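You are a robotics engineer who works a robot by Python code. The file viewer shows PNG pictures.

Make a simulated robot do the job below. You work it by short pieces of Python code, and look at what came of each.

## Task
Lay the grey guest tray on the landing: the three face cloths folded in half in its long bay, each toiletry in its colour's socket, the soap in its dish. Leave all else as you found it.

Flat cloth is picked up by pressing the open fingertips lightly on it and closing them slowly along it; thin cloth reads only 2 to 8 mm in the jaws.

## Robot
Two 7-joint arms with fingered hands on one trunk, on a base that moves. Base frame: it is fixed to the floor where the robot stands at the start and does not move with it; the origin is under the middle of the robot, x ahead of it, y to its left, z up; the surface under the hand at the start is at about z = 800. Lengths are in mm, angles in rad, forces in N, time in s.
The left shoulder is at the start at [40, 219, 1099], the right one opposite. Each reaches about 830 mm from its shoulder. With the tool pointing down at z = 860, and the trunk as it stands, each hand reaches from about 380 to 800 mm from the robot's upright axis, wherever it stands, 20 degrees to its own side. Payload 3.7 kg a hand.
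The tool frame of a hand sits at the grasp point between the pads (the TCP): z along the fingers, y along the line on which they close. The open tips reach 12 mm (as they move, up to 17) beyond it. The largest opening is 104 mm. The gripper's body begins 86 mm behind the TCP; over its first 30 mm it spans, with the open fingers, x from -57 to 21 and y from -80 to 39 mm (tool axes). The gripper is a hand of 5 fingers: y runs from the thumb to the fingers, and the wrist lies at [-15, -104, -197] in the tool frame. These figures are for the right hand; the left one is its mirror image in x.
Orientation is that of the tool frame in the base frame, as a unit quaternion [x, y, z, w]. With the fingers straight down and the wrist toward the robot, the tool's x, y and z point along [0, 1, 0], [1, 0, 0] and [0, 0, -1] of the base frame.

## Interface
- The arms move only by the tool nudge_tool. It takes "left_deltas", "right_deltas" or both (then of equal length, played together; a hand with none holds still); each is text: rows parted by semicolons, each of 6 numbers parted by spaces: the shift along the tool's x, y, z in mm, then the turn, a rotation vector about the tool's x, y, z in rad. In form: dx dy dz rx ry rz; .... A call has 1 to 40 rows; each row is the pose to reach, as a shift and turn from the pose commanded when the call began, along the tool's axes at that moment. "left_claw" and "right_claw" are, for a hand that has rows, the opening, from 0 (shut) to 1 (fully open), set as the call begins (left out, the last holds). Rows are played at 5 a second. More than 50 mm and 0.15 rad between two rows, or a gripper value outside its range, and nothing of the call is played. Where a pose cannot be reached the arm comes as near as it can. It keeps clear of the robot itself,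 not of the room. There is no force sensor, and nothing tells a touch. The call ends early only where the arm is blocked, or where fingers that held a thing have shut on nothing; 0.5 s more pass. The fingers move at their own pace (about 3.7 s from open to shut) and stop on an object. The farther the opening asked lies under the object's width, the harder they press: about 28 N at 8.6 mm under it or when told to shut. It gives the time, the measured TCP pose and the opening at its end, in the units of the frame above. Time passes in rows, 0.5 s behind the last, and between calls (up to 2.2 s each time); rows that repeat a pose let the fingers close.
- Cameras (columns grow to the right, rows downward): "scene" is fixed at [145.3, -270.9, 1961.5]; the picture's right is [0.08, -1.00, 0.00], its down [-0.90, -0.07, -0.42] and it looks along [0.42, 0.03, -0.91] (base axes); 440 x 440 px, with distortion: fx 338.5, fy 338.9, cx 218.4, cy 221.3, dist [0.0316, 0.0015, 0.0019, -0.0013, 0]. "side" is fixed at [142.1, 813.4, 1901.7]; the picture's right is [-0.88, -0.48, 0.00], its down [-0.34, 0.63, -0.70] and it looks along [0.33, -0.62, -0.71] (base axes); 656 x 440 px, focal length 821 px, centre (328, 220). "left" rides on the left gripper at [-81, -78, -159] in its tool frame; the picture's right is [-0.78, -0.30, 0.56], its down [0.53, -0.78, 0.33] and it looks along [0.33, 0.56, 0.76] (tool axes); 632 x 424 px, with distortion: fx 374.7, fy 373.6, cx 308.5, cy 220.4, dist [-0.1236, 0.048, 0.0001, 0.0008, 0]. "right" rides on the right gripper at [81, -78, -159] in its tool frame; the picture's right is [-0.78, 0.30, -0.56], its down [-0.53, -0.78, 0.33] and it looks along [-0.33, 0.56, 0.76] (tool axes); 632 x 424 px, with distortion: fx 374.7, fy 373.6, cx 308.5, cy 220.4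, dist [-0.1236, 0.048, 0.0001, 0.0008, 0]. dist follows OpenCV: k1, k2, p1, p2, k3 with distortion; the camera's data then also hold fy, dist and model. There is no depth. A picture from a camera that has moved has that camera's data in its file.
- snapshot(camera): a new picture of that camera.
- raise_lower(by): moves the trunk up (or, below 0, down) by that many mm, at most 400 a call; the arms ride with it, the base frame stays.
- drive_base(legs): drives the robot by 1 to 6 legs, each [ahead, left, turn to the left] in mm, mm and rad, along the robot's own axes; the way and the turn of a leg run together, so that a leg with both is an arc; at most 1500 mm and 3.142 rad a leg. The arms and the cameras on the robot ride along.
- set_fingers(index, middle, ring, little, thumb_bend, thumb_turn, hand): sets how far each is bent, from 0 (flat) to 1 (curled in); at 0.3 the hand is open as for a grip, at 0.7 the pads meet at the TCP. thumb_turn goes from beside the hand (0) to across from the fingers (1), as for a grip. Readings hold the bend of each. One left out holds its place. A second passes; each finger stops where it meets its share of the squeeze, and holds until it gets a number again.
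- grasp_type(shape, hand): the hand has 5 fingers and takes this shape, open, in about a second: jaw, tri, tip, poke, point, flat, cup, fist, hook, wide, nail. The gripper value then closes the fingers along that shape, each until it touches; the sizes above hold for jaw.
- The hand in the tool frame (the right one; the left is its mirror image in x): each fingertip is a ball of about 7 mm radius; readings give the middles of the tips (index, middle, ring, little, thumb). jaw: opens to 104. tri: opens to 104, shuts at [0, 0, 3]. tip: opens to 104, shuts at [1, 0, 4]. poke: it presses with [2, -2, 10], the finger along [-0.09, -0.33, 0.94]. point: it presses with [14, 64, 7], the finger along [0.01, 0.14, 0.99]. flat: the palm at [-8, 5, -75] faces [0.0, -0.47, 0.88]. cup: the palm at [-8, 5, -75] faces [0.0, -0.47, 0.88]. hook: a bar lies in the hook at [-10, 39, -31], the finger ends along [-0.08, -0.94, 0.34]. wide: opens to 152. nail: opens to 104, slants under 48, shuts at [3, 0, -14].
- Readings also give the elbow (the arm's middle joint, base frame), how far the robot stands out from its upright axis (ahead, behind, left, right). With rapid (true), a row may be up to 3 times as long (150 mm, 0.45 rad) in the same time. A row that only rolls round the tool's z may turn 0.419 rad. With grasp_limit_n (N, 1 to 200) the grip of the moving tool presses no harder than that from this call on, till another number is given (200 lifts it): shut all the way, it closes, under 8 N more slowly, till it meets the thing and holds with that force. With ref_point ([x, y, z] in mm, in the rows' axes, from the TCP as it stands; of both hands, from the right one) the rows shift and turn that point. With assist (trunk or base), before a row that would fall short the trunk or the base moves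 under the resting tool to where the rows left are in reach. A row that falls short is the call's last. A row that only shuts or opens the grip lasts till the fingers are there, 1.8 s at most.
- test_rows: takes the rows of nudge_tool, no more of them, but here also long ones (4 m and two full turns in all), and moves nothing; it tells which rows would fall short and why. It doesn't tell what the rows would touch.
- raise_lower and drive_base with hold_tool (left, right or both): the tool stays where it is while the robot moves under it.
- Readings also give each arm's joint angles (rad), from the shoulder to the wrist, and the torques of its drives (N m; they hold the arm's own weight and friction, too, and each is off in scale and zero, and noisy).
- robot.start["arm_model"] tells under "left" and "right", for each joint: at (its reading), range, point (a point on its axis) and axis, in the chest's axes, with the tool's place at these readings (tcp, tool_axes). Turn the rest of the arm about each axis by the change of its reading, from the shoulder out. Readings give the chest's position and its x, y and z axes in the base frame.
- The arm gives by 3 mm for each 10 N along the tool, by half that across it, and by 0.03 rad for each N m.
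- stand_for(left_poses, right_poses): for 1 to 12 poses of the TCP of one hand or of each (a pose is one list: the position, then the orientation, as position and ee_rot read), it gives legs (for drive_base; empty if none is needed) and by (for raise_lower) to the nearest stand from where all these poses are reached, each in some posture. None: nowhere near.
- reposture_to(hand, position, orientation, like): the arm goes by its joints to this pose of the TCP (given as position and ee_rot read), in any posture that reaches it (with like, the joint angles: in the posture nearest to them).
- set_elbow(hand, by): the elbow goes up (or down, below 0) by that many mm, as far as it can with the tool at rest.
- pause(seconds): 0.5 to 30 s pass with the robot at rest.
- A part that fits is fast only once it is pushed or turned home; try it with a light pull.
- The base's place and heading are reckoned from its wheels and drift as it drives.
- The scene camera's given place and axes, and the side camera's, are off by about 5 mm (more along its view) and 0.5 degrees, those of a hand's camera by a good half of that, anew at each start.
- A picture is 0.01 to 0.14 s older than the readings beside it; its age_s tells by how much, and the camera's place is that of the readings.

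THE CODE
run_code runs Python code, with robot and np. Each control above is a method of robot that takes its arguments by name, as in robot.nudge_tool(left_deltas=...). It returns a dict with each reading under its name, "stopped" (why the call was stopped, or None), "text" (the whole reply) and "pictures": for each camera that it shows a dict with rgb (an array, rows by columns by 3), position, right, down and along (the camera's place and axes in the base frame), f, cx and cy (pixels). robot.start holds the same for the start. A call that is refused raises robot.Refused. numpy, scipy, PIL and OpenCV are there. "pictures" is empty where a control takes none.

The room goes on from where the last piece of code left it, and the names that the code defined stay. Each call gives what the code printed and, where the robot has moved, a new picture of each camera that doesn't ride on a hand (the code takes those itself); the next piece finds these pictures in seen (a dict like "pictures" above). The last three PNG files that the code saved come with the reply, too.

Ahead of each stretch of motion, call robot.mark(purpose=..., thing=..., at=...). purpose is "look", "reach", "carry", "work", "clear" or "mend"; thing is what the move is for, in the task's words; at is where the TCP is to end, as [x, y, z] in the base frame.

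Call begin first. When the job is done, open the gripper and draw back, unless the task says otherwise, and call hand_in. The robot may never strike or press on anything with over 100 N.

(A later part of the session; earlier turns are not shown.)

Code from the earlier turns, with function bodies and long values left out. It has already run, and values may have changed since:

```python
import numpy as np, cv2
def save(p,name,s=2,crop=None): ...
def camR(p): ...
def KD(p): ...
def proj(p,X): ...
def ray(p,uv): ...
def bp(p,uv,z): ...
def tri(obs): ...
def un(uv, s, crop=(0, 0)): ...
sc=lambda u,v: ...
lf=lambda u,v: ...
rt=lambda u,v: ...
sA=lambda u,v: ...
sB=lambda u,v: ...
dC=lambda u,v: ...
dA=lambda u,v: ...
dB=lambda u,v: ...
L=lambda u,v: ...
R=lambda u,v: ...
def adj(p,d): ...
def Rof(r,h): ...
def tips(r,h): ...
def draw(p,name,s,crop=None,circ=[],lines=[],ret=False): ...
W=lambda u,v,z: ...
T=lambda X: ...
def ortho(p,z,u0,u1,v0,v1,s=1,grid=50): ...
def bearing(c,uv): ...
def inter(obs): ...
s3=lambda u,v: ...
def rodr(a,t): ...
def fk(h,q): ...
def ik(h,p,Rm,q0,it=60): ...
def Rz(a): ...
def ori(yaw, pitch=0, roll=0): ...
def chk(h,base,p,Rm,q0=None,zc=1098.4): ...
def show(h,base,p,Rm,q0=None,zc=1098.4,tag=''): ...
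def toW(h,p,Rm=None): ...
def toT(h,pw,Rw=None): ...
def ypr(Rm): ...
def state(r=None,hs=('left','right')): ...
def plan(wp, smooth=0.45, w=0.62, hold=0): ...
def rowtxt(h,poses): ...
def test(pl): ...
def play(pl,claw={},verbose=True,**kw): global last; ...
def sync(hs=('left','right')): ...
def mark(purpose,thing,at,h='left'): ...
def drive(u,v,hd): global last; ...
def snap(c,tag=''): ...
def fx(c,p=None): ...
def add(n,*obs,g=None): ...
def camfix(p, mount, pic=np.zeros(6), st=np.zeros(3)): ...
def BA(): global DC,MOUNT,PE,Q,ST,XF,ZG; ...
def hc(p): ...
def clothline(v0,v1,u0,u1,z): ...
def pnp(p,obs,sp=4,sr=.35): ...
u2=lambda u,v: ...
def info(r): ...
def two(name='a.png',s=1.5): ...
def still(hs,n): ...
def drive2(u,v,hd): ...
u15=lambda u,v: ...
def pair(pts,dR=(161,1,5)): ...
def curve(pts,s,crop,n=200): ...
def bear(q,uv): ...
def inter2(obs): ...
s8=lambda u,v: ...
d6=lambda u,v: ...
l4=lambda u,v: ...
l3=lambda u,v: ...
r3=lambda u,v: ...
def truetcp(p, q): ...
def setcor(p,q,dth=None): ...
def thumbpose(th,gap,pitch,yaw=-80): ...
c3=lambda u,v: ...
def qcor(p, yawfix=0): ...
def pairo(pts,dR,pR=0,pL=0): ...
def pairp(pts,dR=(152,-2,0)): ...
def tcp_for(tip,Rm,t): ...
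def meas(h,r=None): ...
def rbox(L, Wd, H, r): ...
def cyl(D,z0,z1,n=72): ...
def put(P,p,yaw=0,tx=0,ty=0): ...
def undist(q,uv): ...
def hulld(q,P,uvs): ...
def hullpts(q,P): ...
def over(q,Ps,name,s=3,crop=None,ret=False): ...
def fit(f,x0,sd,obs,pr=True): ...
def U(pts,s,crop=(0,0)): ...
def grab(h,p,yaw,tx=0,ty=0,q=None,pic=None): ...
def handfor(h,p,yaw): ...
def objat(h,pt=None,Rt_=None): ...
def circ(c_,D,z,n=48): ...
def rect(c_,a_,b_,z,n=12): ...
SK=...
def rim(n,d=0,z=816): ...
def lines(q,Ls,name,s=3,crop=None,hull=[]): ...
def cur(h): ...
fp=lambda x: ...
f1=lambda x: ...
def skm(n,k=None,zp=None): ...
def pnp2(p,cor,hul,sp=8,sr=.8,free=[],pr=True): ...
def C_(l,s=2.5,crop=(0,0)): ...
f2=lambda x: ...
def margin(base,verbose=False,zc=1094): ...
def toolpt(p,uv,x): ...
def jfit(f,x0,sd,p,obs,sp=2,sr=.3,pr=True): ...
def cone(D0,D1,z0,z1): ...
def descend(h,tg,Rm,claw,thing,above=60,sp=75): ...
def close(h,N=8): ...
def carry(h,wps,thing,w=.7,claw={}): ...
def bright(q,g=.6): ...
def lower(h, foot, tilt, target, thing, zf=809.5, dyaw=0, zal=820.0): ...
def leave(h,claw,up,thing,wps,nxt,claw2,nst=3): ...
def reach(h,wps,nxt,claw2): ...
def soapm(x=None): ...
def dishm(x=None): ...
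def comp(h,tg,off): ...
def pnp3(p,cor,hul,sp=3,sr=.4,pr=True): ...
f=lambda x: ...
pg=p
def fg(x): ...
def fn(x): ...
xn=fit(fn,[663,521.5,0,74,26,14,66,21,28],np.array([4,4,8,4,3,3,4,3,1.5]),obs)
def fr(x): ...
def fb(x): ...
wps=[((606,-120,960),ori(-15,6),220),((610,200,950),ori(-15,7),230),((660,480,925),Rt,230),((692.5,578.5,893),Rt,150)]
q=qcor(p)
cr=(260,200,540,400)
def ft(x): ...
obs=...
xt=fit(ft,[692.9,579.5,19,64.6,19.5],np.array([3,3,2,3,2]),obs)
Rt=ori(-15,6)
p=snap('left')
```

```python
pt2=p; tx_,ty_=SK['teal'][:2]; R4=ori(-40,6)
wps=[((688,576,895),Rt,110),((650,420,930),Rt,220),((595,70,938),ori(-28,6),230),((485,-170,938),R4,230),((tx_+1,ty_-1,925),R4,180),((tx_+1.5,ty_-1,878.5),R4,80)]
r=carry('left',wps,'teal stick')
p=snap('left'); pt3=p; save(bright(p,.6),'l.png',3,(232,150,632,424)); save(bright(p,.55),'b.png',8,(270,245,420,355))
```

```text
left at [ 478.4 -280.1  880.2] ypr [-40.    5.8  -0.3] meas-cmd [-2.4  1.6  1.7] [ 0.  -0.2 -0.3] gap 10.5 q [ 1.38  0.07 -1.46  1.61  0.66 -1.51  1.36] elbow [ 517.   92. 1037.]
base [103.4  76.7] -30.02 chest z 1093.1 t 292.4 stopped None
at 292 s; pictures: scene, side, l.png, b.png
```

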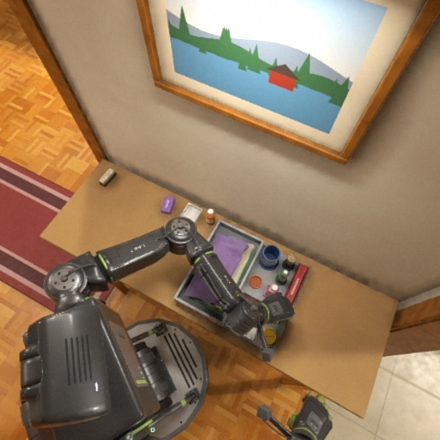

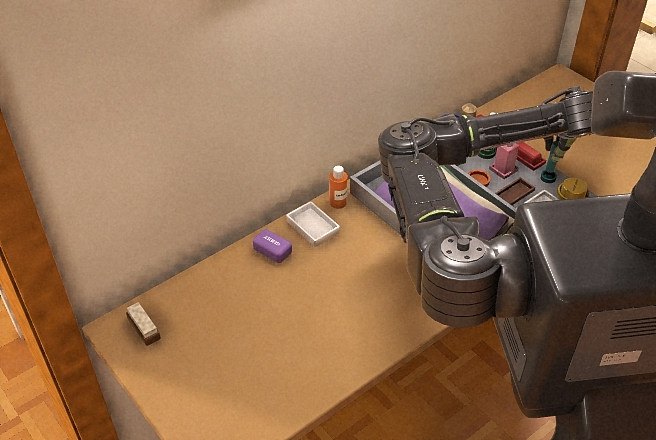

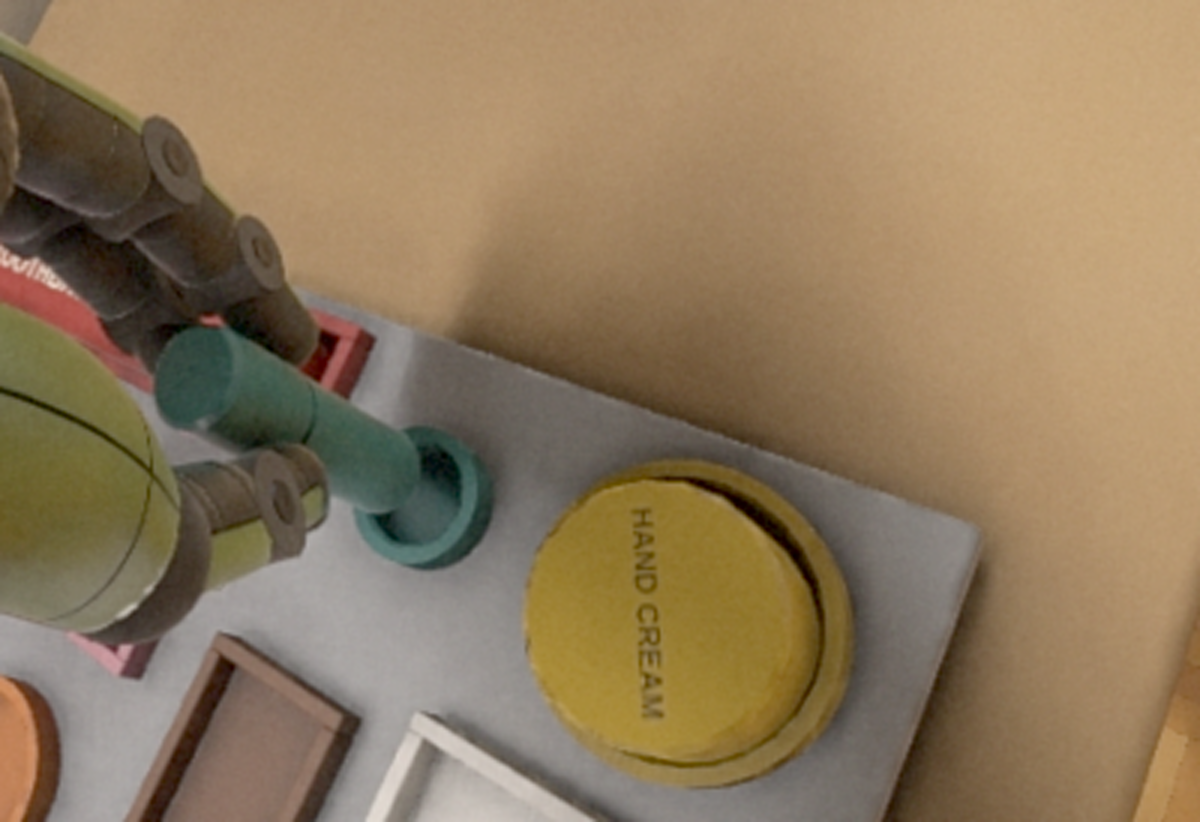

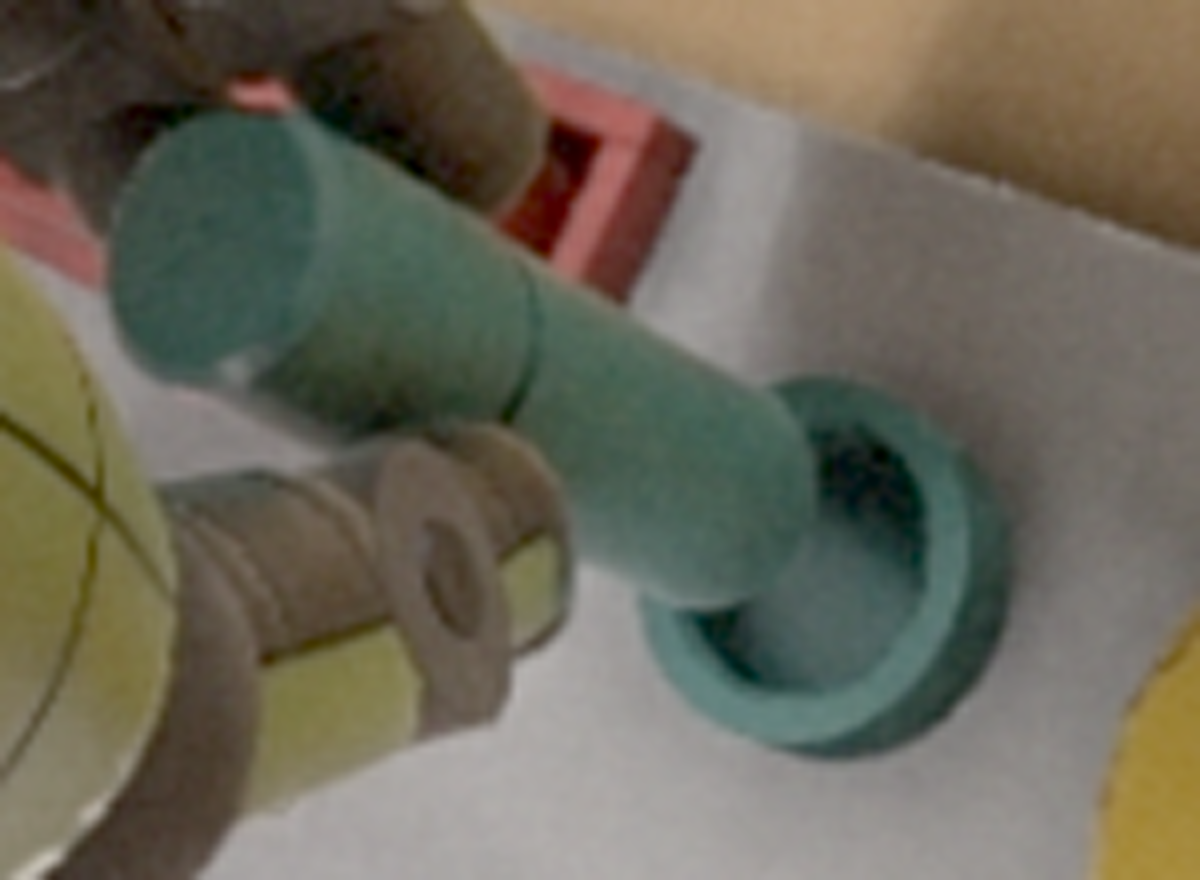

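```python
c8=(270,245)
cor=C_([('srNR',(358,326)),('sbFR',(218,633)),('sbNR',(346,713)),('swFR',(415,713)),('spNR',(120,673))],3,(232,150))
q2=pnp3(pt3,cor,{'teal':U([(640,610),(680,700),(760,745),(850,758),(940,715),(1005,620),(1005,530),(950,440),(880,390),(810,375)],8,c8)})
xs=fit(fr,SK['teal'],np.array([3,3,1]),[(q2,0,U([(860,425),(910,470),(928,545),(915,615),(860,675),(790,695),(730,675),(685,620)],8,c8)),(q2,1,U([(640,610),(680,700),(760,745),(830,745),(905,695),(955,610),(968,530),(940,440),(880,390),(810,375)],8,c8))])
def fb(x): return [put(cyl(18.9,0,66),x[:3],0,x[3],x[4])]
q1=qcor(pt2)
x1=fit(fb,[691.6,579.4,799,0,0],np.array([4,4,.1,4,4]),[(q1,0,U([(89,320),(105,265),(150,231),(190,238),(280,290),(370,347),(430,385),(454,425),(440,465),(400,486),(360,475),(100,355),(130,378),(180,402)],4,(260,200)))])
pa,Ra=truetcp(pt2,q1); pb,Rb=truetcp(pt3,q2); pred=pb+Rb@Ra.T@(x1[:3]-pa); print('predicted foot',pred.round(1))
obs=[(q2,0,U([(108,270),(135,170),(215,112),(290,112),(400,178),(520,250),(640,325),(750,388),(805,445),(818,500),(795,560),(745,602),(690,608),(600,570),(130,345),(170,383),(320,445)],8,c8))]
xb=fit(fb,[*pred,0,0],np.array([4,4,.7,4,4]),obs)
lines(bright(q2,.55),fr(xs),'a.png',8,(270,245,420,355),fb(xb))
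```

```text
true [ 481.8 -281.3  870.5] true-meas [ 3.4 -1.1 -9.7] [-4.6 -0.2 -0.1] res [ -6.9   3.   -3.3   7.6   0.6   8.5   1.2   2.   19.5 -40.2  -3.2  -3.6  -3.6  -3.2  -1.6   0.9   1.5   1.6   2.3   1.7]
fit [ 478.3 -282.5   29.6] sd [0.2 0.1 0.3] res [ 1.   0.8  0.3  0.6  0.2 -0.  -0.2  0.2 -0.4  0.   0.   0.4 -0.5 -1.  -0.7 -0.3 -0.4 -0.1]
fit [696.1 579.  799.   -0.1   0.7] sd [0.4 0.4 0.1 0.4 0.5] res [-0.1  0.2  0.2  0.4  0.5 -0.6 -1.3  0.2  0.2 -0.6 -0.6 -0.2  0.8  1.1]
predicted foot [ 485.9 -284.   816.7]
fit [ 487.8 -284.4  816.3    0.6   -0.6] sd [0.5 0.3 0.8 0.3 0.6] res [-0.2  0.7 -0.2 -0.1 -0.2 -0.3 -0.7 -0.5 -0.5  0.4  0.3 -0.  -0.6 -0.9 -0.6  0.2 -0.6]
at 292 s; pictures: a.png
```

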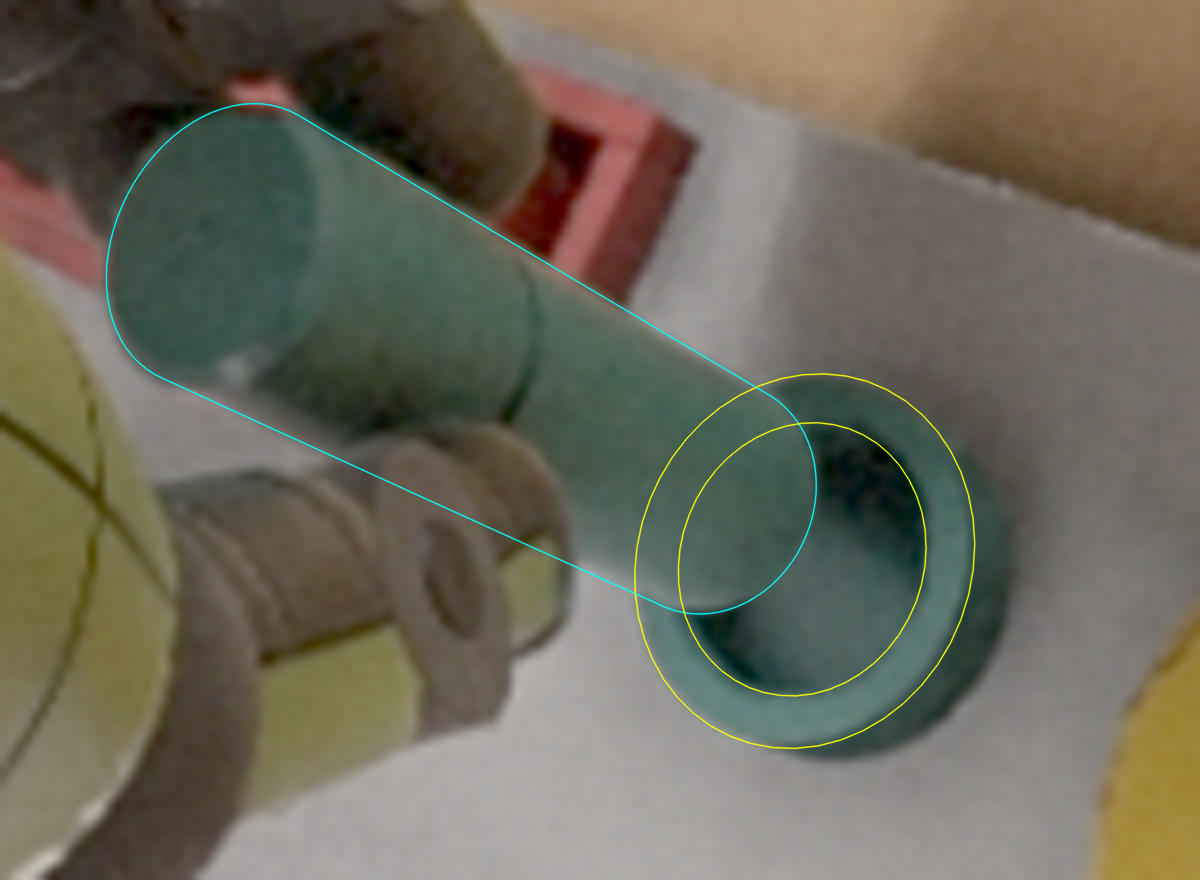

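```python
cor=C_([('srNR',(358,326)),('sbFR',(218,633)),('sbNR',(346,713)),('swFR',(415,713)),('spNL',(120,673))],3,(232,150))
q2=pnp3(pt3,cor,{'teal':U([(640,610),(680,700),(760,745),(850,758),(940,715),(1005,620),(1005,530),(950,440),(880,390),(810,375)],8,c8)})
xs=fit(fr,SK['teal'],np.array([3,3,1]),[(q2,0,U([(860,425),(910,470),(928,545),(915,615),(860,675),(790,695),(730,675),(685,620)],8,c8)),(q2,1,U([(640,610),(680,700),(760,745),(830,745),(905,695),(955,610),(968,530),(940,440),(880,390),(810,375)],8,c8))])
pb,Rb=truetcp(pt3,q2); pred=pb+Rb@Ra.T@(x1[:3]-pa); print('predicted foot',pred.round(1))
obs=[(q2,0,obs[0][2])]
xb=fit(fb,[*pred,0,0],np.array([4,4,.7,4,4]),obs)
lines(bright(q2,.6),[rim(n) for n in ['yellow','red','pink','brown','white','orange','teal']],'a.png',3,(232,150,632,424),fb(xb)+[put(cyl(46.6,0,22.9),(*SK['yellow'][:2],808))])
```

```text
true [ 477.7 -279.6  879.3] true-meas [-0.7  0.5 -0.9] [-0.1 -0.3  0.2] res [ 0.1  0.8 -0.4 -1.5 -0.7  1.4 -1.  -2.8 -0.7  1.2  0.5  0.6  0.2 -0.5 -1.  -0.3 -0.5 -0.6  0.3  0.7]
fit [ 479.6 -280.8   30.6] sd [0.2 0.1 0.3] res [ 0.8  0.6  0.2  0.5  0.1 -0.1 -0.3  0.1 -0.2  0.2  0.1  0.5 -0.4 -0.9 -0.5 -0.2 -0.3 -0.1]
predicted foot [ 482.1 -281.7  825.4]
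fit [ 484.1 -282.   825.1    0.9   -0.7] sd [0.5 0.3 0.8 0.3 0.6] res [-0.2  0.7 -0.1 -0.1 -0.2 -0.3 -0.7 -0.5 -0.5  0.4  0.3 -0.  -0.6 -0.9 -0.6  0.2 -0.6]
at 292 s; pictures: a.png
```

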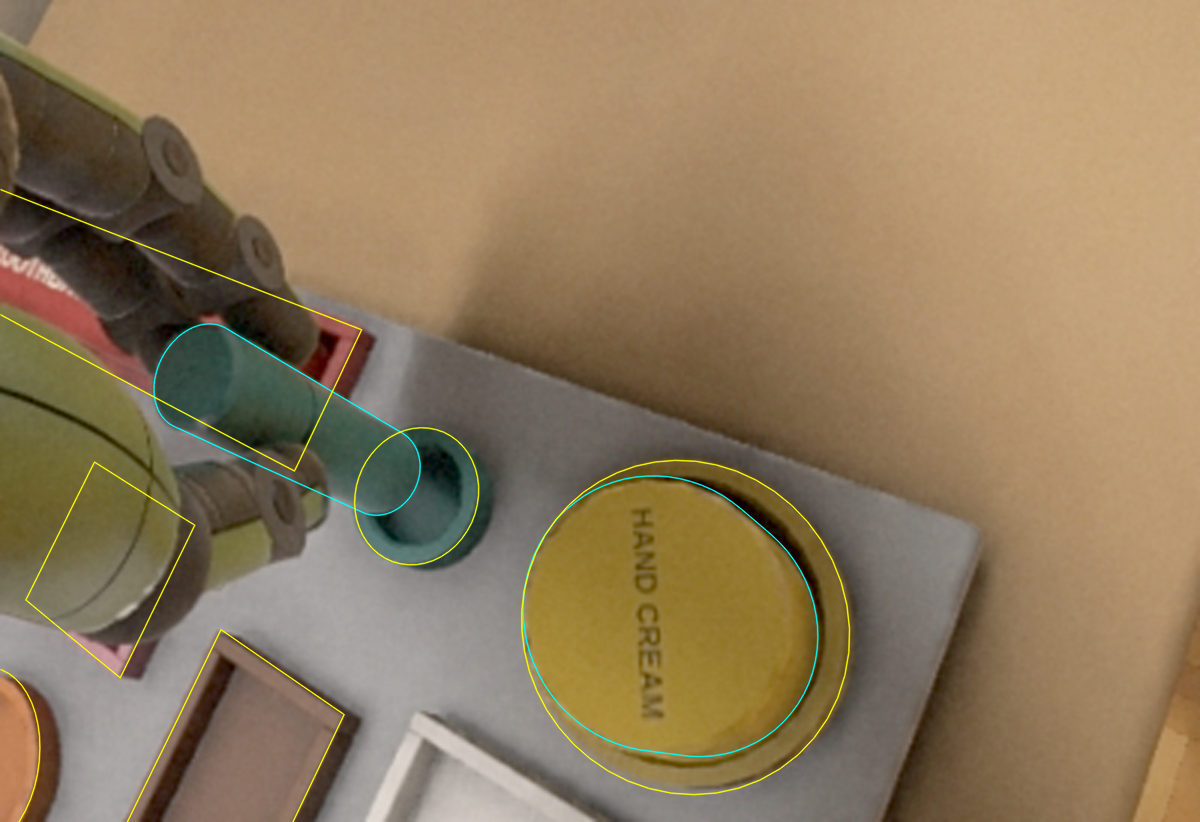

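```python
p0,R0=cur('left'); pm0,Rm0=meas('left')
tg=p0+np.r_[xs[:2]-xb[:2],819.5-xb[2]]
mark('carry','teal stick',tg,'left'); r=play(plan({'left':[(tg,R0,25)]},smooth=.2))
pm1,Rm1=meas('left'); f1=pm1+Rm1@Rm0.T@(xb[:3]-pm0); print('foot by readings',f1.round(1),'socket',xs.round(1))
p=snap('left'); pt4=p; save(bright(p,.55),'b.png',8,(270,245,420,355))
```

```text
left at [ 473.8 -278.9  874.4] ypr [-40.    5.8  -0.2] meas-cmd [-2.5  1.5  1.5] [ 0.  -0.2 -0.2] gap 10.5 q [ 1.37  0.06 -1.47  1.62  0.64 -1.51  1.37] elbow [ 517.   92. 1033.]
base [103.4  76.7] -30.02 chest z 1093.1 t 293.5 stopped None
foot by readings [ 479.5 -280.7  819.3] socket [ 479.6 -280.8   30.6]
at 293 s; pictures: scene, side, b.png
```

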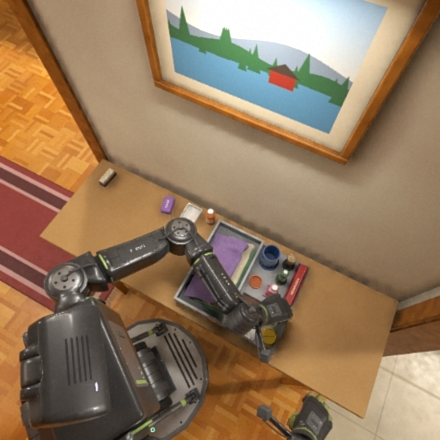

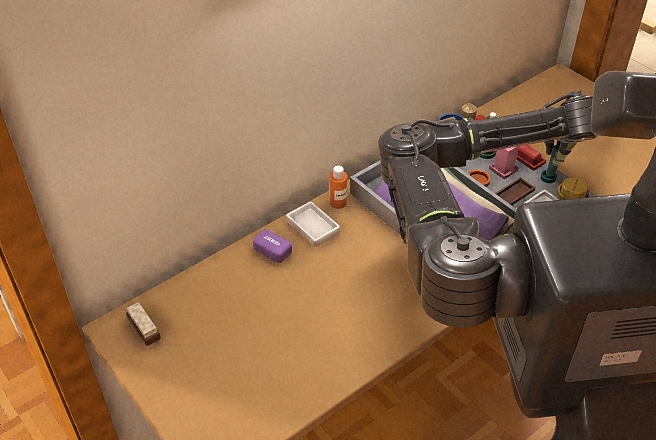

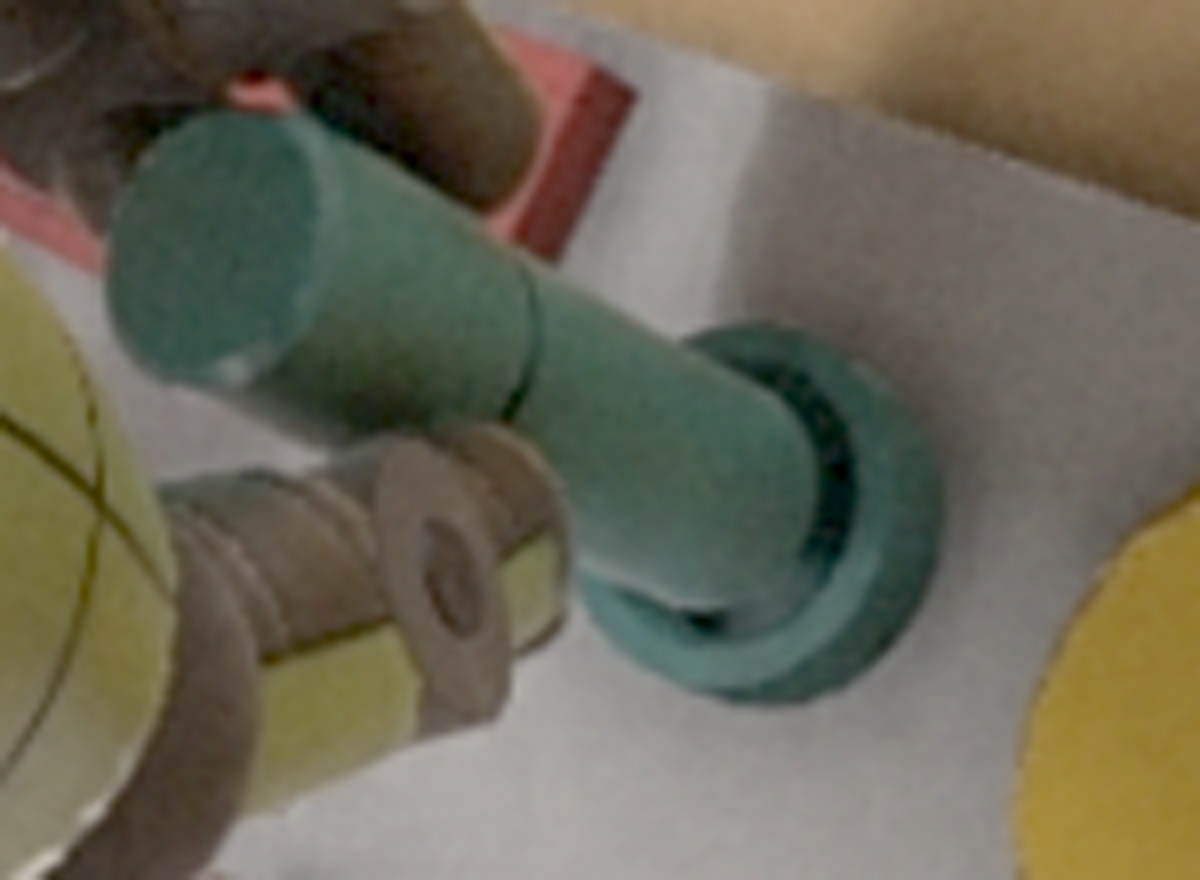

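```python
p0,R0=cur('left'); tg=p0+[0,0,808.5-f1[2]]
mark('carry','teal stick',tg,'left'); r=play(plan({'left':[(tg,R0,22)]},smooth=.2))
pm1,Rm1=meas('left'); f2=pm1+Rm1@Rm0.T@(xb[:3]-pm0); print('foot by readings',f2.round(1))
p=snap('left'); save(bright(p,.55),'b.png',8,(270,245,420,355))
```

```text
left at [ 474.3 -279.1  867.8] ypr [-40.    5.9  -0.3] meas-cmd [-2.1  1.4  5.7] [ 0.  -0.1 -0.3] gap 11.3 q [ 1.36  0.06 -1.48  1.62  0.62 -1.5   1.38] elbow [ 515.   92. 1028.]
base [103.4  76.7] -30.02 chest z 1093.3 t 294.7 stopped None
foot by readings [ 480.1 -281.   812.7]
at 295 s; pictures: scene, side, b.png
```

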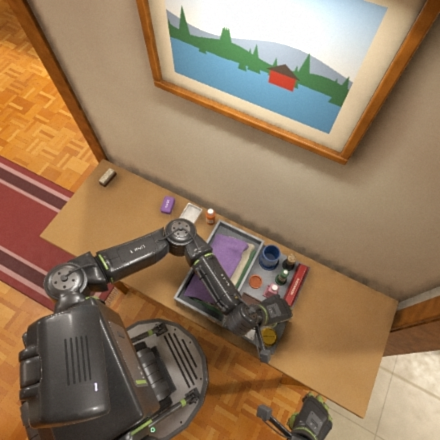

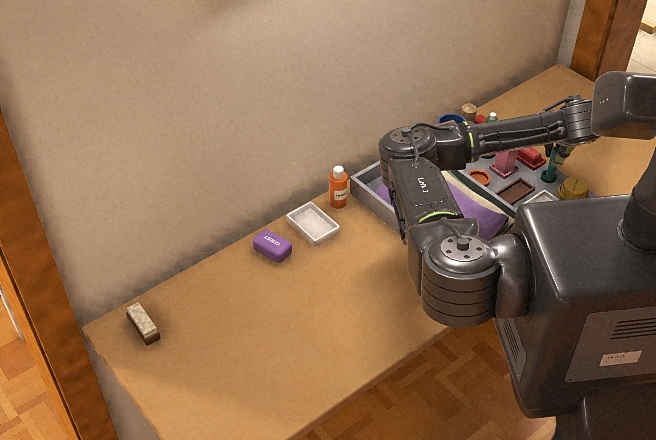

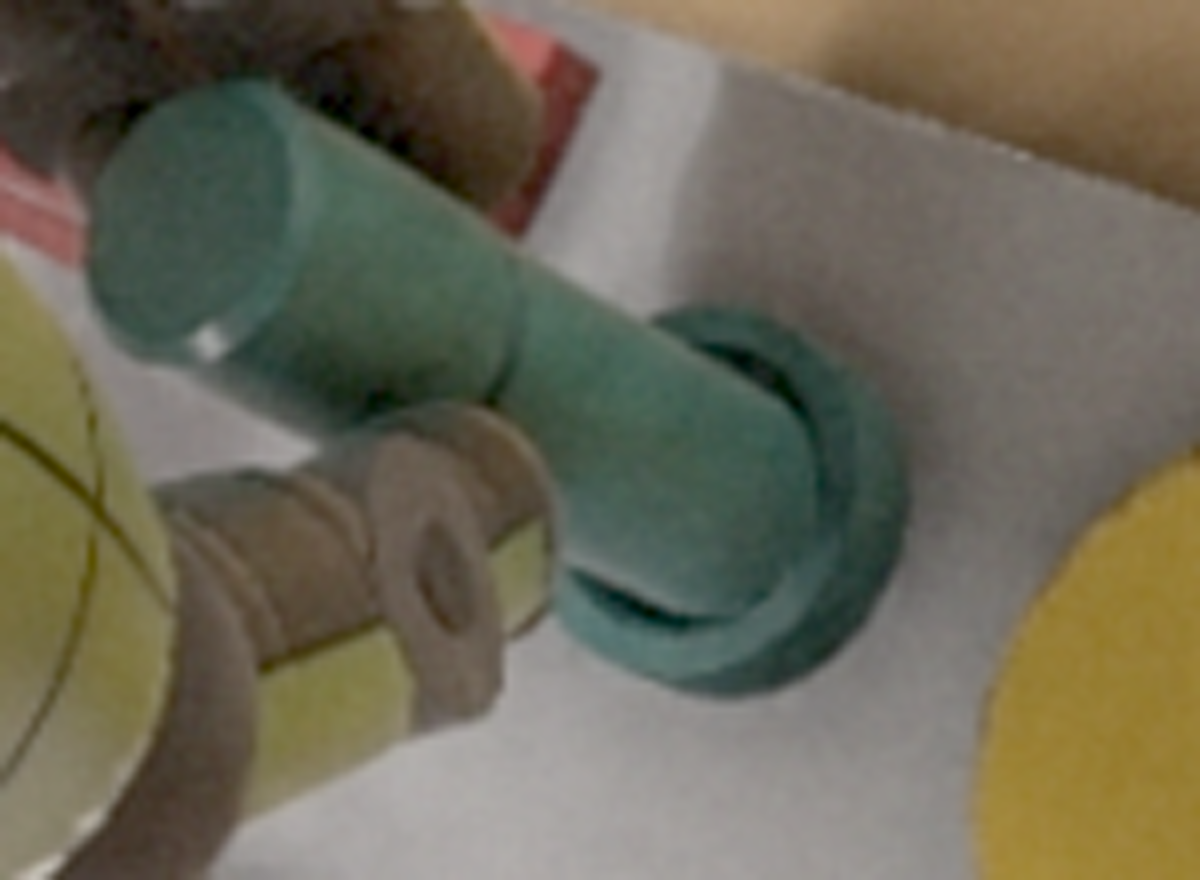

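```python
pt5=p
q5=dict(qcor(pt5)); 
# carry over the camera correction from the hover picture
q3=qcor(pt3); A=np.stack([q2[k] for k in ('right','down','along')],1)@np.stack([q3[k] for k in ('right','down','along')],0)
def corr(pp):
    q=dict(qcor(pp)); q['position']=q['position']+q2['position']-q3['position']
    for k in ('right','down','along'): q[k]=A@q[k]
    return q
q5=corr(pt5); q4=corr(pt4)
xs5=fit(fr,xs,np.array([3,3,.2]),[(q5,0,U([(720,345),(770,365),(805,415),(740,618),(680,628),(620,612),(580,580)],8,c8)),(q5,1,U([(650,320),(710,305),(780,325),(830,385),(858,470),(835,570),(780,645),(700,678),(610,660),(560,610)],8,c8))])
ob5=[(q5,0,U([(87,255),(110,165),(180,95),(260,82),(400,172),(520,252),(640,325),(750,385),(805,440),(818,500),(795,565),(755,605),(700,617),(600,575),(110,335),(150,362),(300,437)],8,c8))]
for z in (816,812,808):
    xb5=fit(fb,[480,-281,z,0,0],np.array([4,4,.05,4,4]),ob5); print(z,'foot-socket',(xb5[:2]-xs5[:2]).round(1))
xb5=fit(fb,[480,-281,816,0,0],np.array([4,4,.05,4,4]),ob5,False)
lines(bright(q5,.5),fr(xs5),'a.png',8,(270,245,420,355),fb(xb5))
save(bright(pt5,.5),'b.png',16,(330,275,395,340))
save(snap('side'),'c.png',10,(520,135,590,200))
```

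```text
fit [ 479.7 -280.8   30.5] sd [0.3 0.2 0.2] res [ 0.8  0.8  0.2  0.8 -0.2 -0.1  0.7 -0.4 -0.3 -0.6 -1.4 -0.5 -0.3  0.3 -0.  -0.7 -1.1]
fit [ 477.4 -280.6  816.     1.6    0.7] sd [0.3 0.2 0.1 0.3 0.4] res [-0.4  0.2  0.1  0.2 -0.5 -1.  -0.8  0.1 -0.2  0.2  0.2  0.2 -0.5 -1.  -0.2 -0.1 -0. ]
816 foot-socket [-2.3  0.2]
fit [ 479.5 -280.6  812.     1.5    2.7] sd [0.3 0.2 0.  0.3 0.5] res [-0.4  0.2  0.2  0.7  0.1 -0.6 -0.5  0.2 -0.3  0.1  0.1  0.2 -0.3 -0.6  0.   0.3  0.4]
812 foot-socket [-0.2  0.2]
fit [ 481.6 -280.7  808.     1.5    4.8] sd [0.3 0.2 0.1 0.3 0.5] res [-0.4  0.2  0.3  1.3  0.7 -0.2 -0.3  0.4 -0.4  0.   0.1  0.3 -0.2 -0.2  0.3  0.8  0.9]
808 foot-socket [1.9 0.1]
at 295 s; pictures: a.png, b.png, c.png
```

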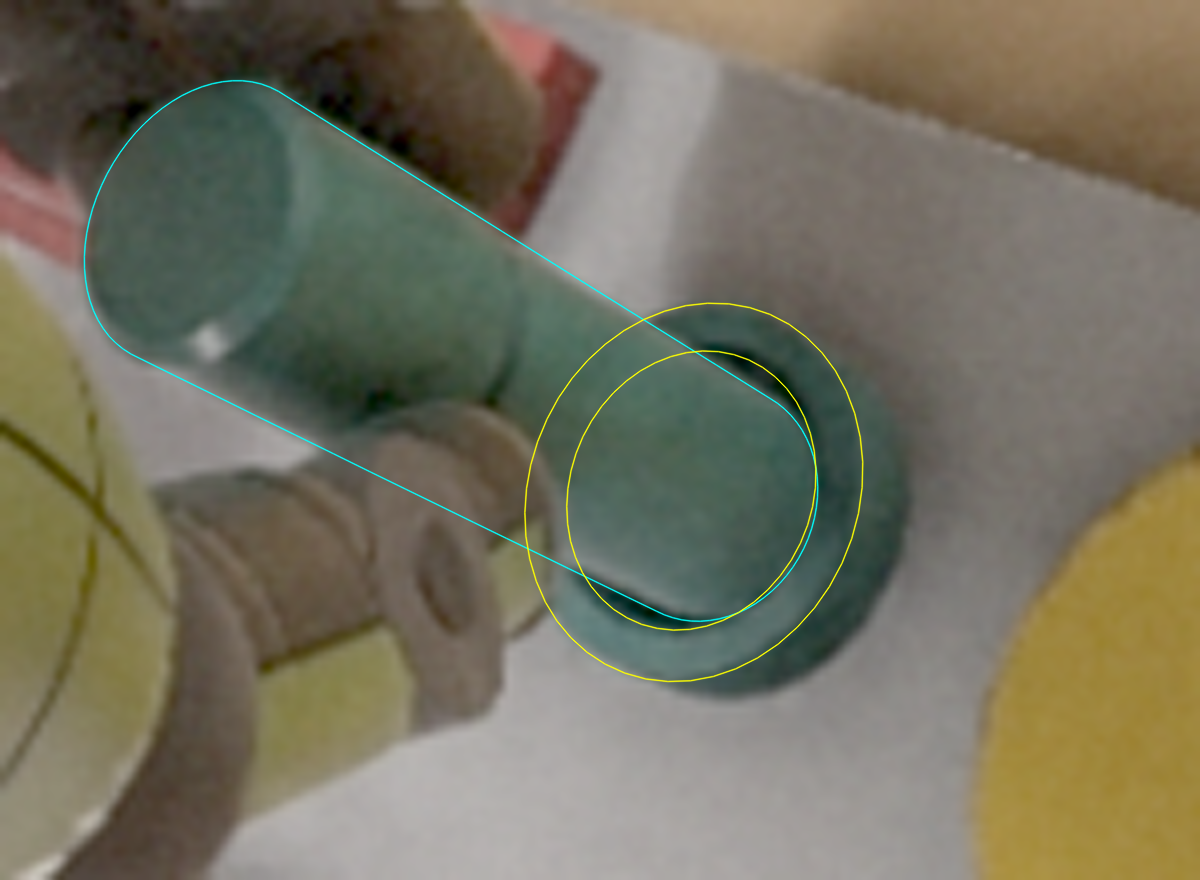

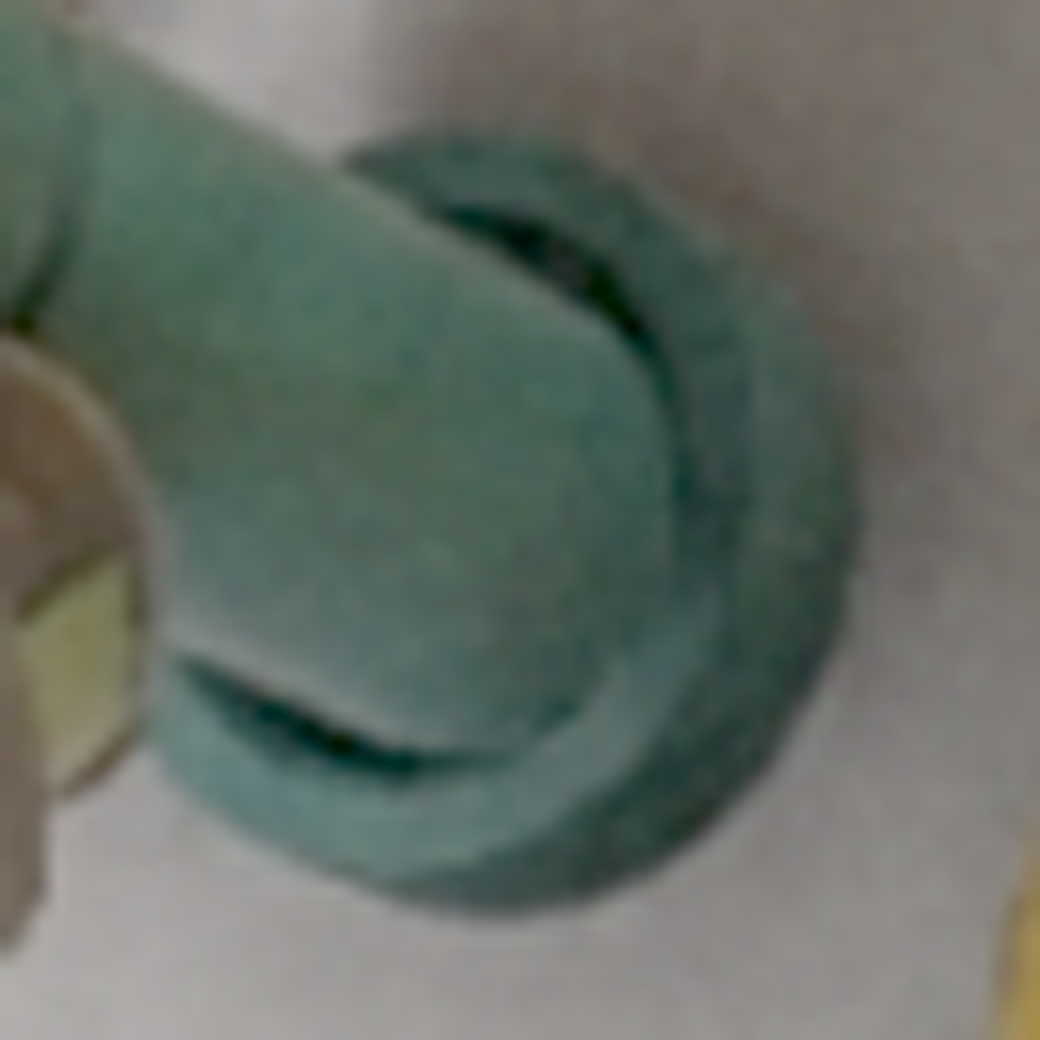

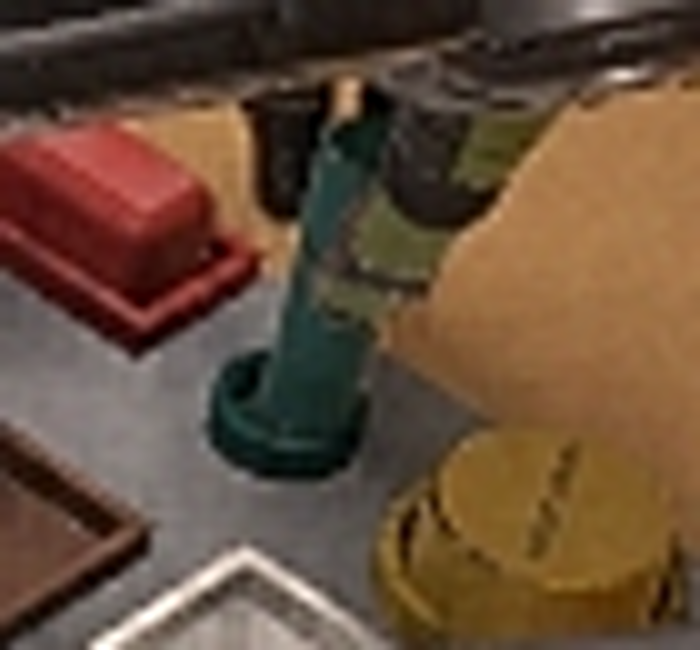

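```python
p0,R0=cur('left'); tg=p0+[2.3,-.2,7.0]
mark('mend','teal stick',tg,'left'); r=play(plan({'left':[(p0+[0,0,6.5],R0,25),(tg,R0,15)]},smooth=.1))
print(r['left_fingertips'])
p=snap('left'); pt6=p; save(bright(p,.55),'b.png',8,(270,245,420,355)); save(snap('side'),'c.png',10,(520,135,590,200))
```

```text
left at [ 476.1 -279.5  870.8] ypr [-40.    5.8  -0.2] meas-cmd [-2.6  1.1  1.7] [ 0.  -0.2 -0.2] gap 8.8 q [ 1.36  0.06 -1.47  1.61  0.64 -1.51  1.37] elbow [ 516.   93. 1030.]
base [103.4  76.7] -30.02 chest z 1093.0 t 295.6 stopped None
[[-9.3, 12.8, 4.4], [9.1, 12.0, 3.8], [25.1, -4.2, -65.1], [36.7, -5.0, -70.7], [0.0, -13.2, 3.3]]
at 296 s; pictures: scene, side, b.png, c.png
```

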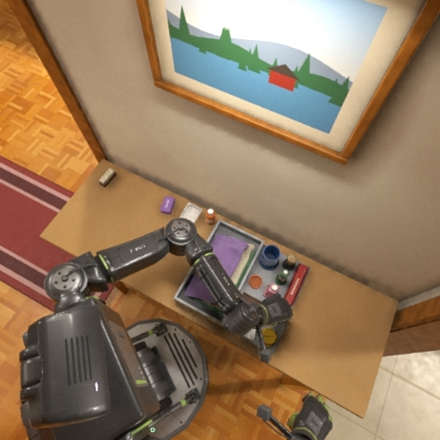

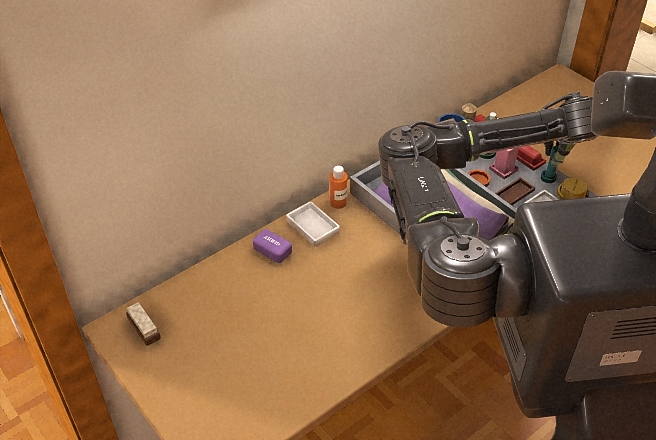

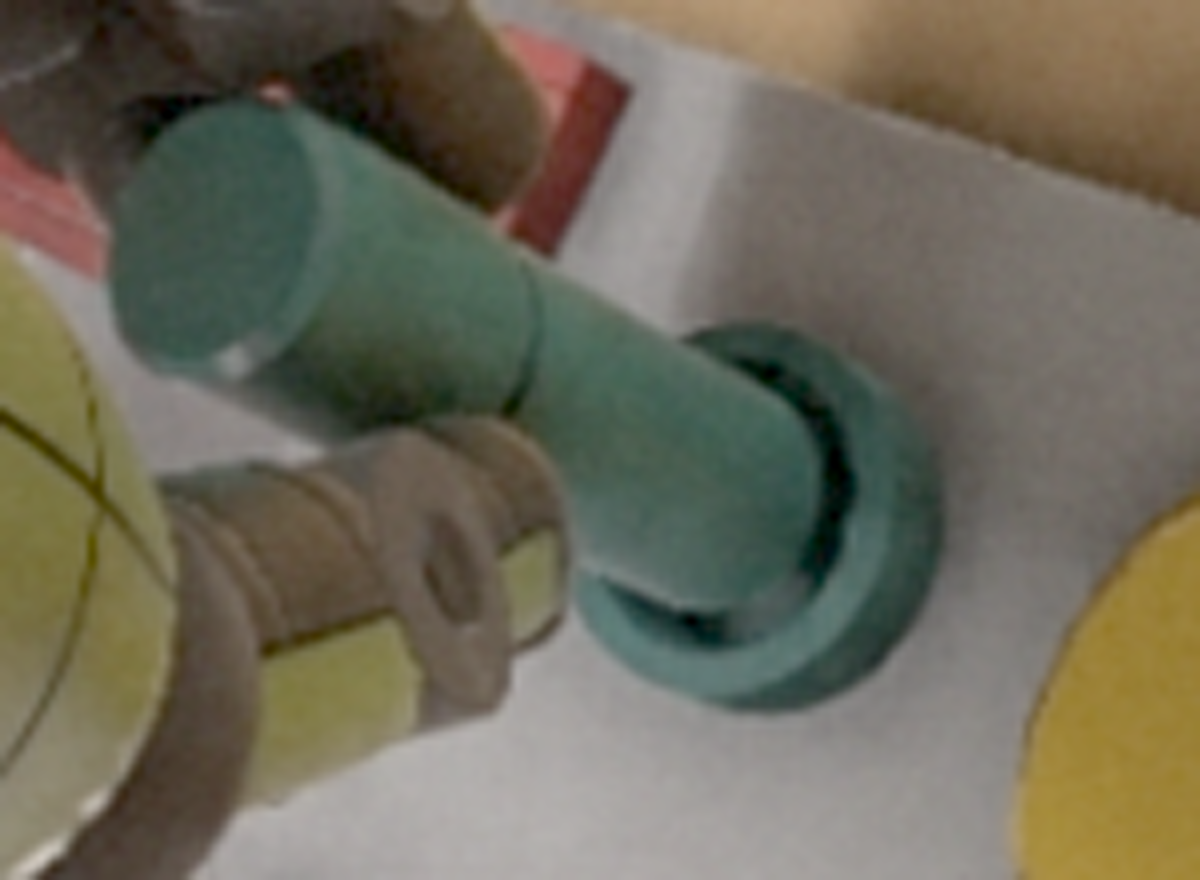

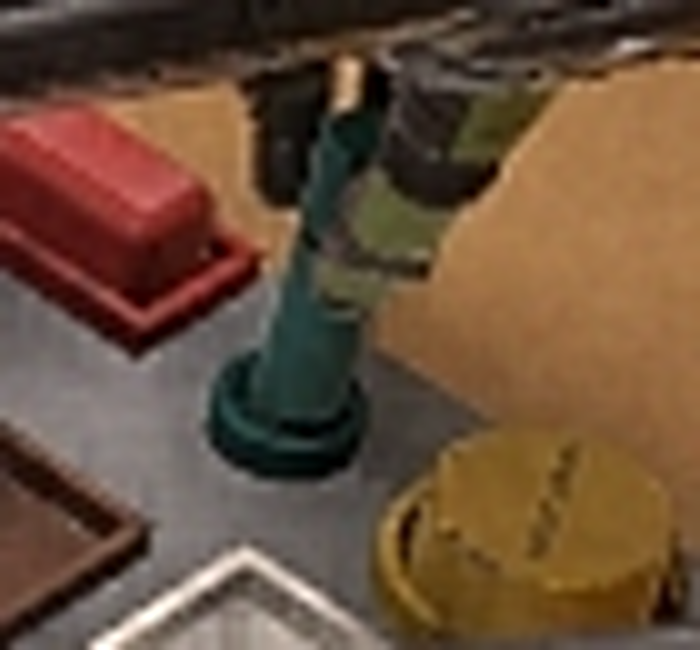

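```python
q6=corr(pt6)
xs6=fit(fr,xs,np.array([3,3,.2]),[(q6,0,U([(745,358),(800,378),(843,430),(858,490),(840,565),(790,625),(720,648),(660,638),(610,595)],8,c8)),(q6,1,U([(685,338),(750,322),(815,338),(870,400),(898,490),(878,585),(820,660),(735,698),(640,675),(580,600)],8,c8))])
ob6=[(q6,0,U([(110,262),(135,170),(210,105),(285,100),(400,172),(520,245),(640,320),(750,385),(805,440),(821,495),(797,560),(750,600),(695,609),(600,568),(130,340),(170,376),(320,440)],8,c8))]
for z in (816,818,820,822):
    xb6=fit(fb,[480,-281,z,0,0],np.array([4,4,.05,4,4]),ob6,False); print(z,'foot-socket',(xb6[:2]-xs6[:2]).round(1),xb6[3:].round(1))
ims=[snap('side') for i in range(8)]
av=np.mean([i['rgb'].astype(float) for i in ims],0).astype(np.uint8)
qs=dict(fx('side')); qs['rgb']=av
cs=(532,152,568,188)
save(bright(qs,.55),'c.png',24,cs)
lines(bright(qs,.55),[circ(xs6,30.6,816),circ(xs6,22.6,816)],'a.png',24,cs,fb(fit(fb,[480,-281,819,0,0],np.array([4,4,.05,4,4]),ob6,False)))
```

```text
fit [ 479.4 -281.    30.6] sd [0.2 0.2 0.2] res [ 1.3  0.7  0.3  0.4  0.2  0.2 -0.   0.6  1.4 -0.4 -0.2 -0.2 -1.1 -0.5 -0.2 -0.1 -0.  -0.5 -0.7]
816 foot-socket [ 1.7 -0.2] [ 1.3 -0.6]
818 foot-socket [ 0.6 -0.2] [ 1.3 -1.5]
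820 foot-socket [-0.4 -0.1] [ 1.4 -2.4]
822 foot-socket [-1.5 -0.1] [ 1.4 -3.2]
at 296 s; pictures: c.png, a.png
```

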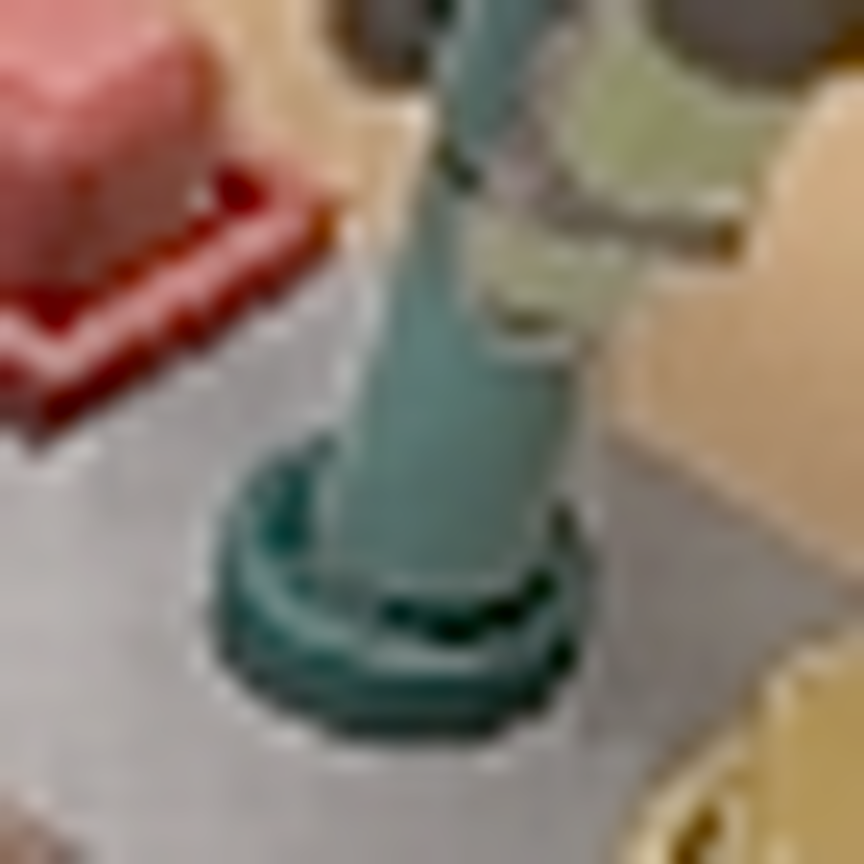

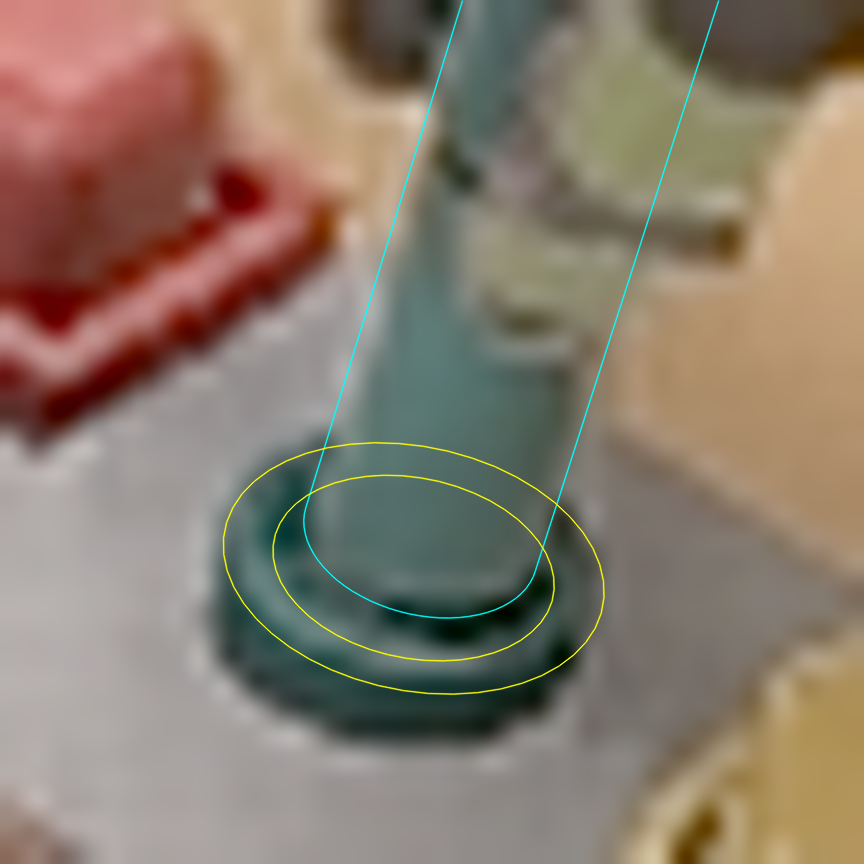

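```python
p0,R0=cur('left'); tg=p0+[.3,0,-11]
mark('carry','teal stick',tg,'left'); r=play(plan({'left':[(tg,R0,22)]},smooth=.2))
p=snap('left'); save(bright(p,.55),'b.png',8,(270,245,420,355)); save(bright(snap('side'),.6),'c.png',10,(520,135,590,200))
```

```text
left at [ 476.8 -279.1  859.6] ypr [-40.    5.8  -0.3] meas-cmd [-2.2  1.5  1.5] [ 0.  -0.2 -0.3] gap 9.1 q [ 1.34  0.07 -1.48  1.61  0.61 -1.49  1.37] elbow [ 515.   95. 1024.]
base [103.4  76.7] -30.02 chest z 1093.0 t 297.6 stopped None
at 298 s; pictures: scene, side, b.png, c.png
```

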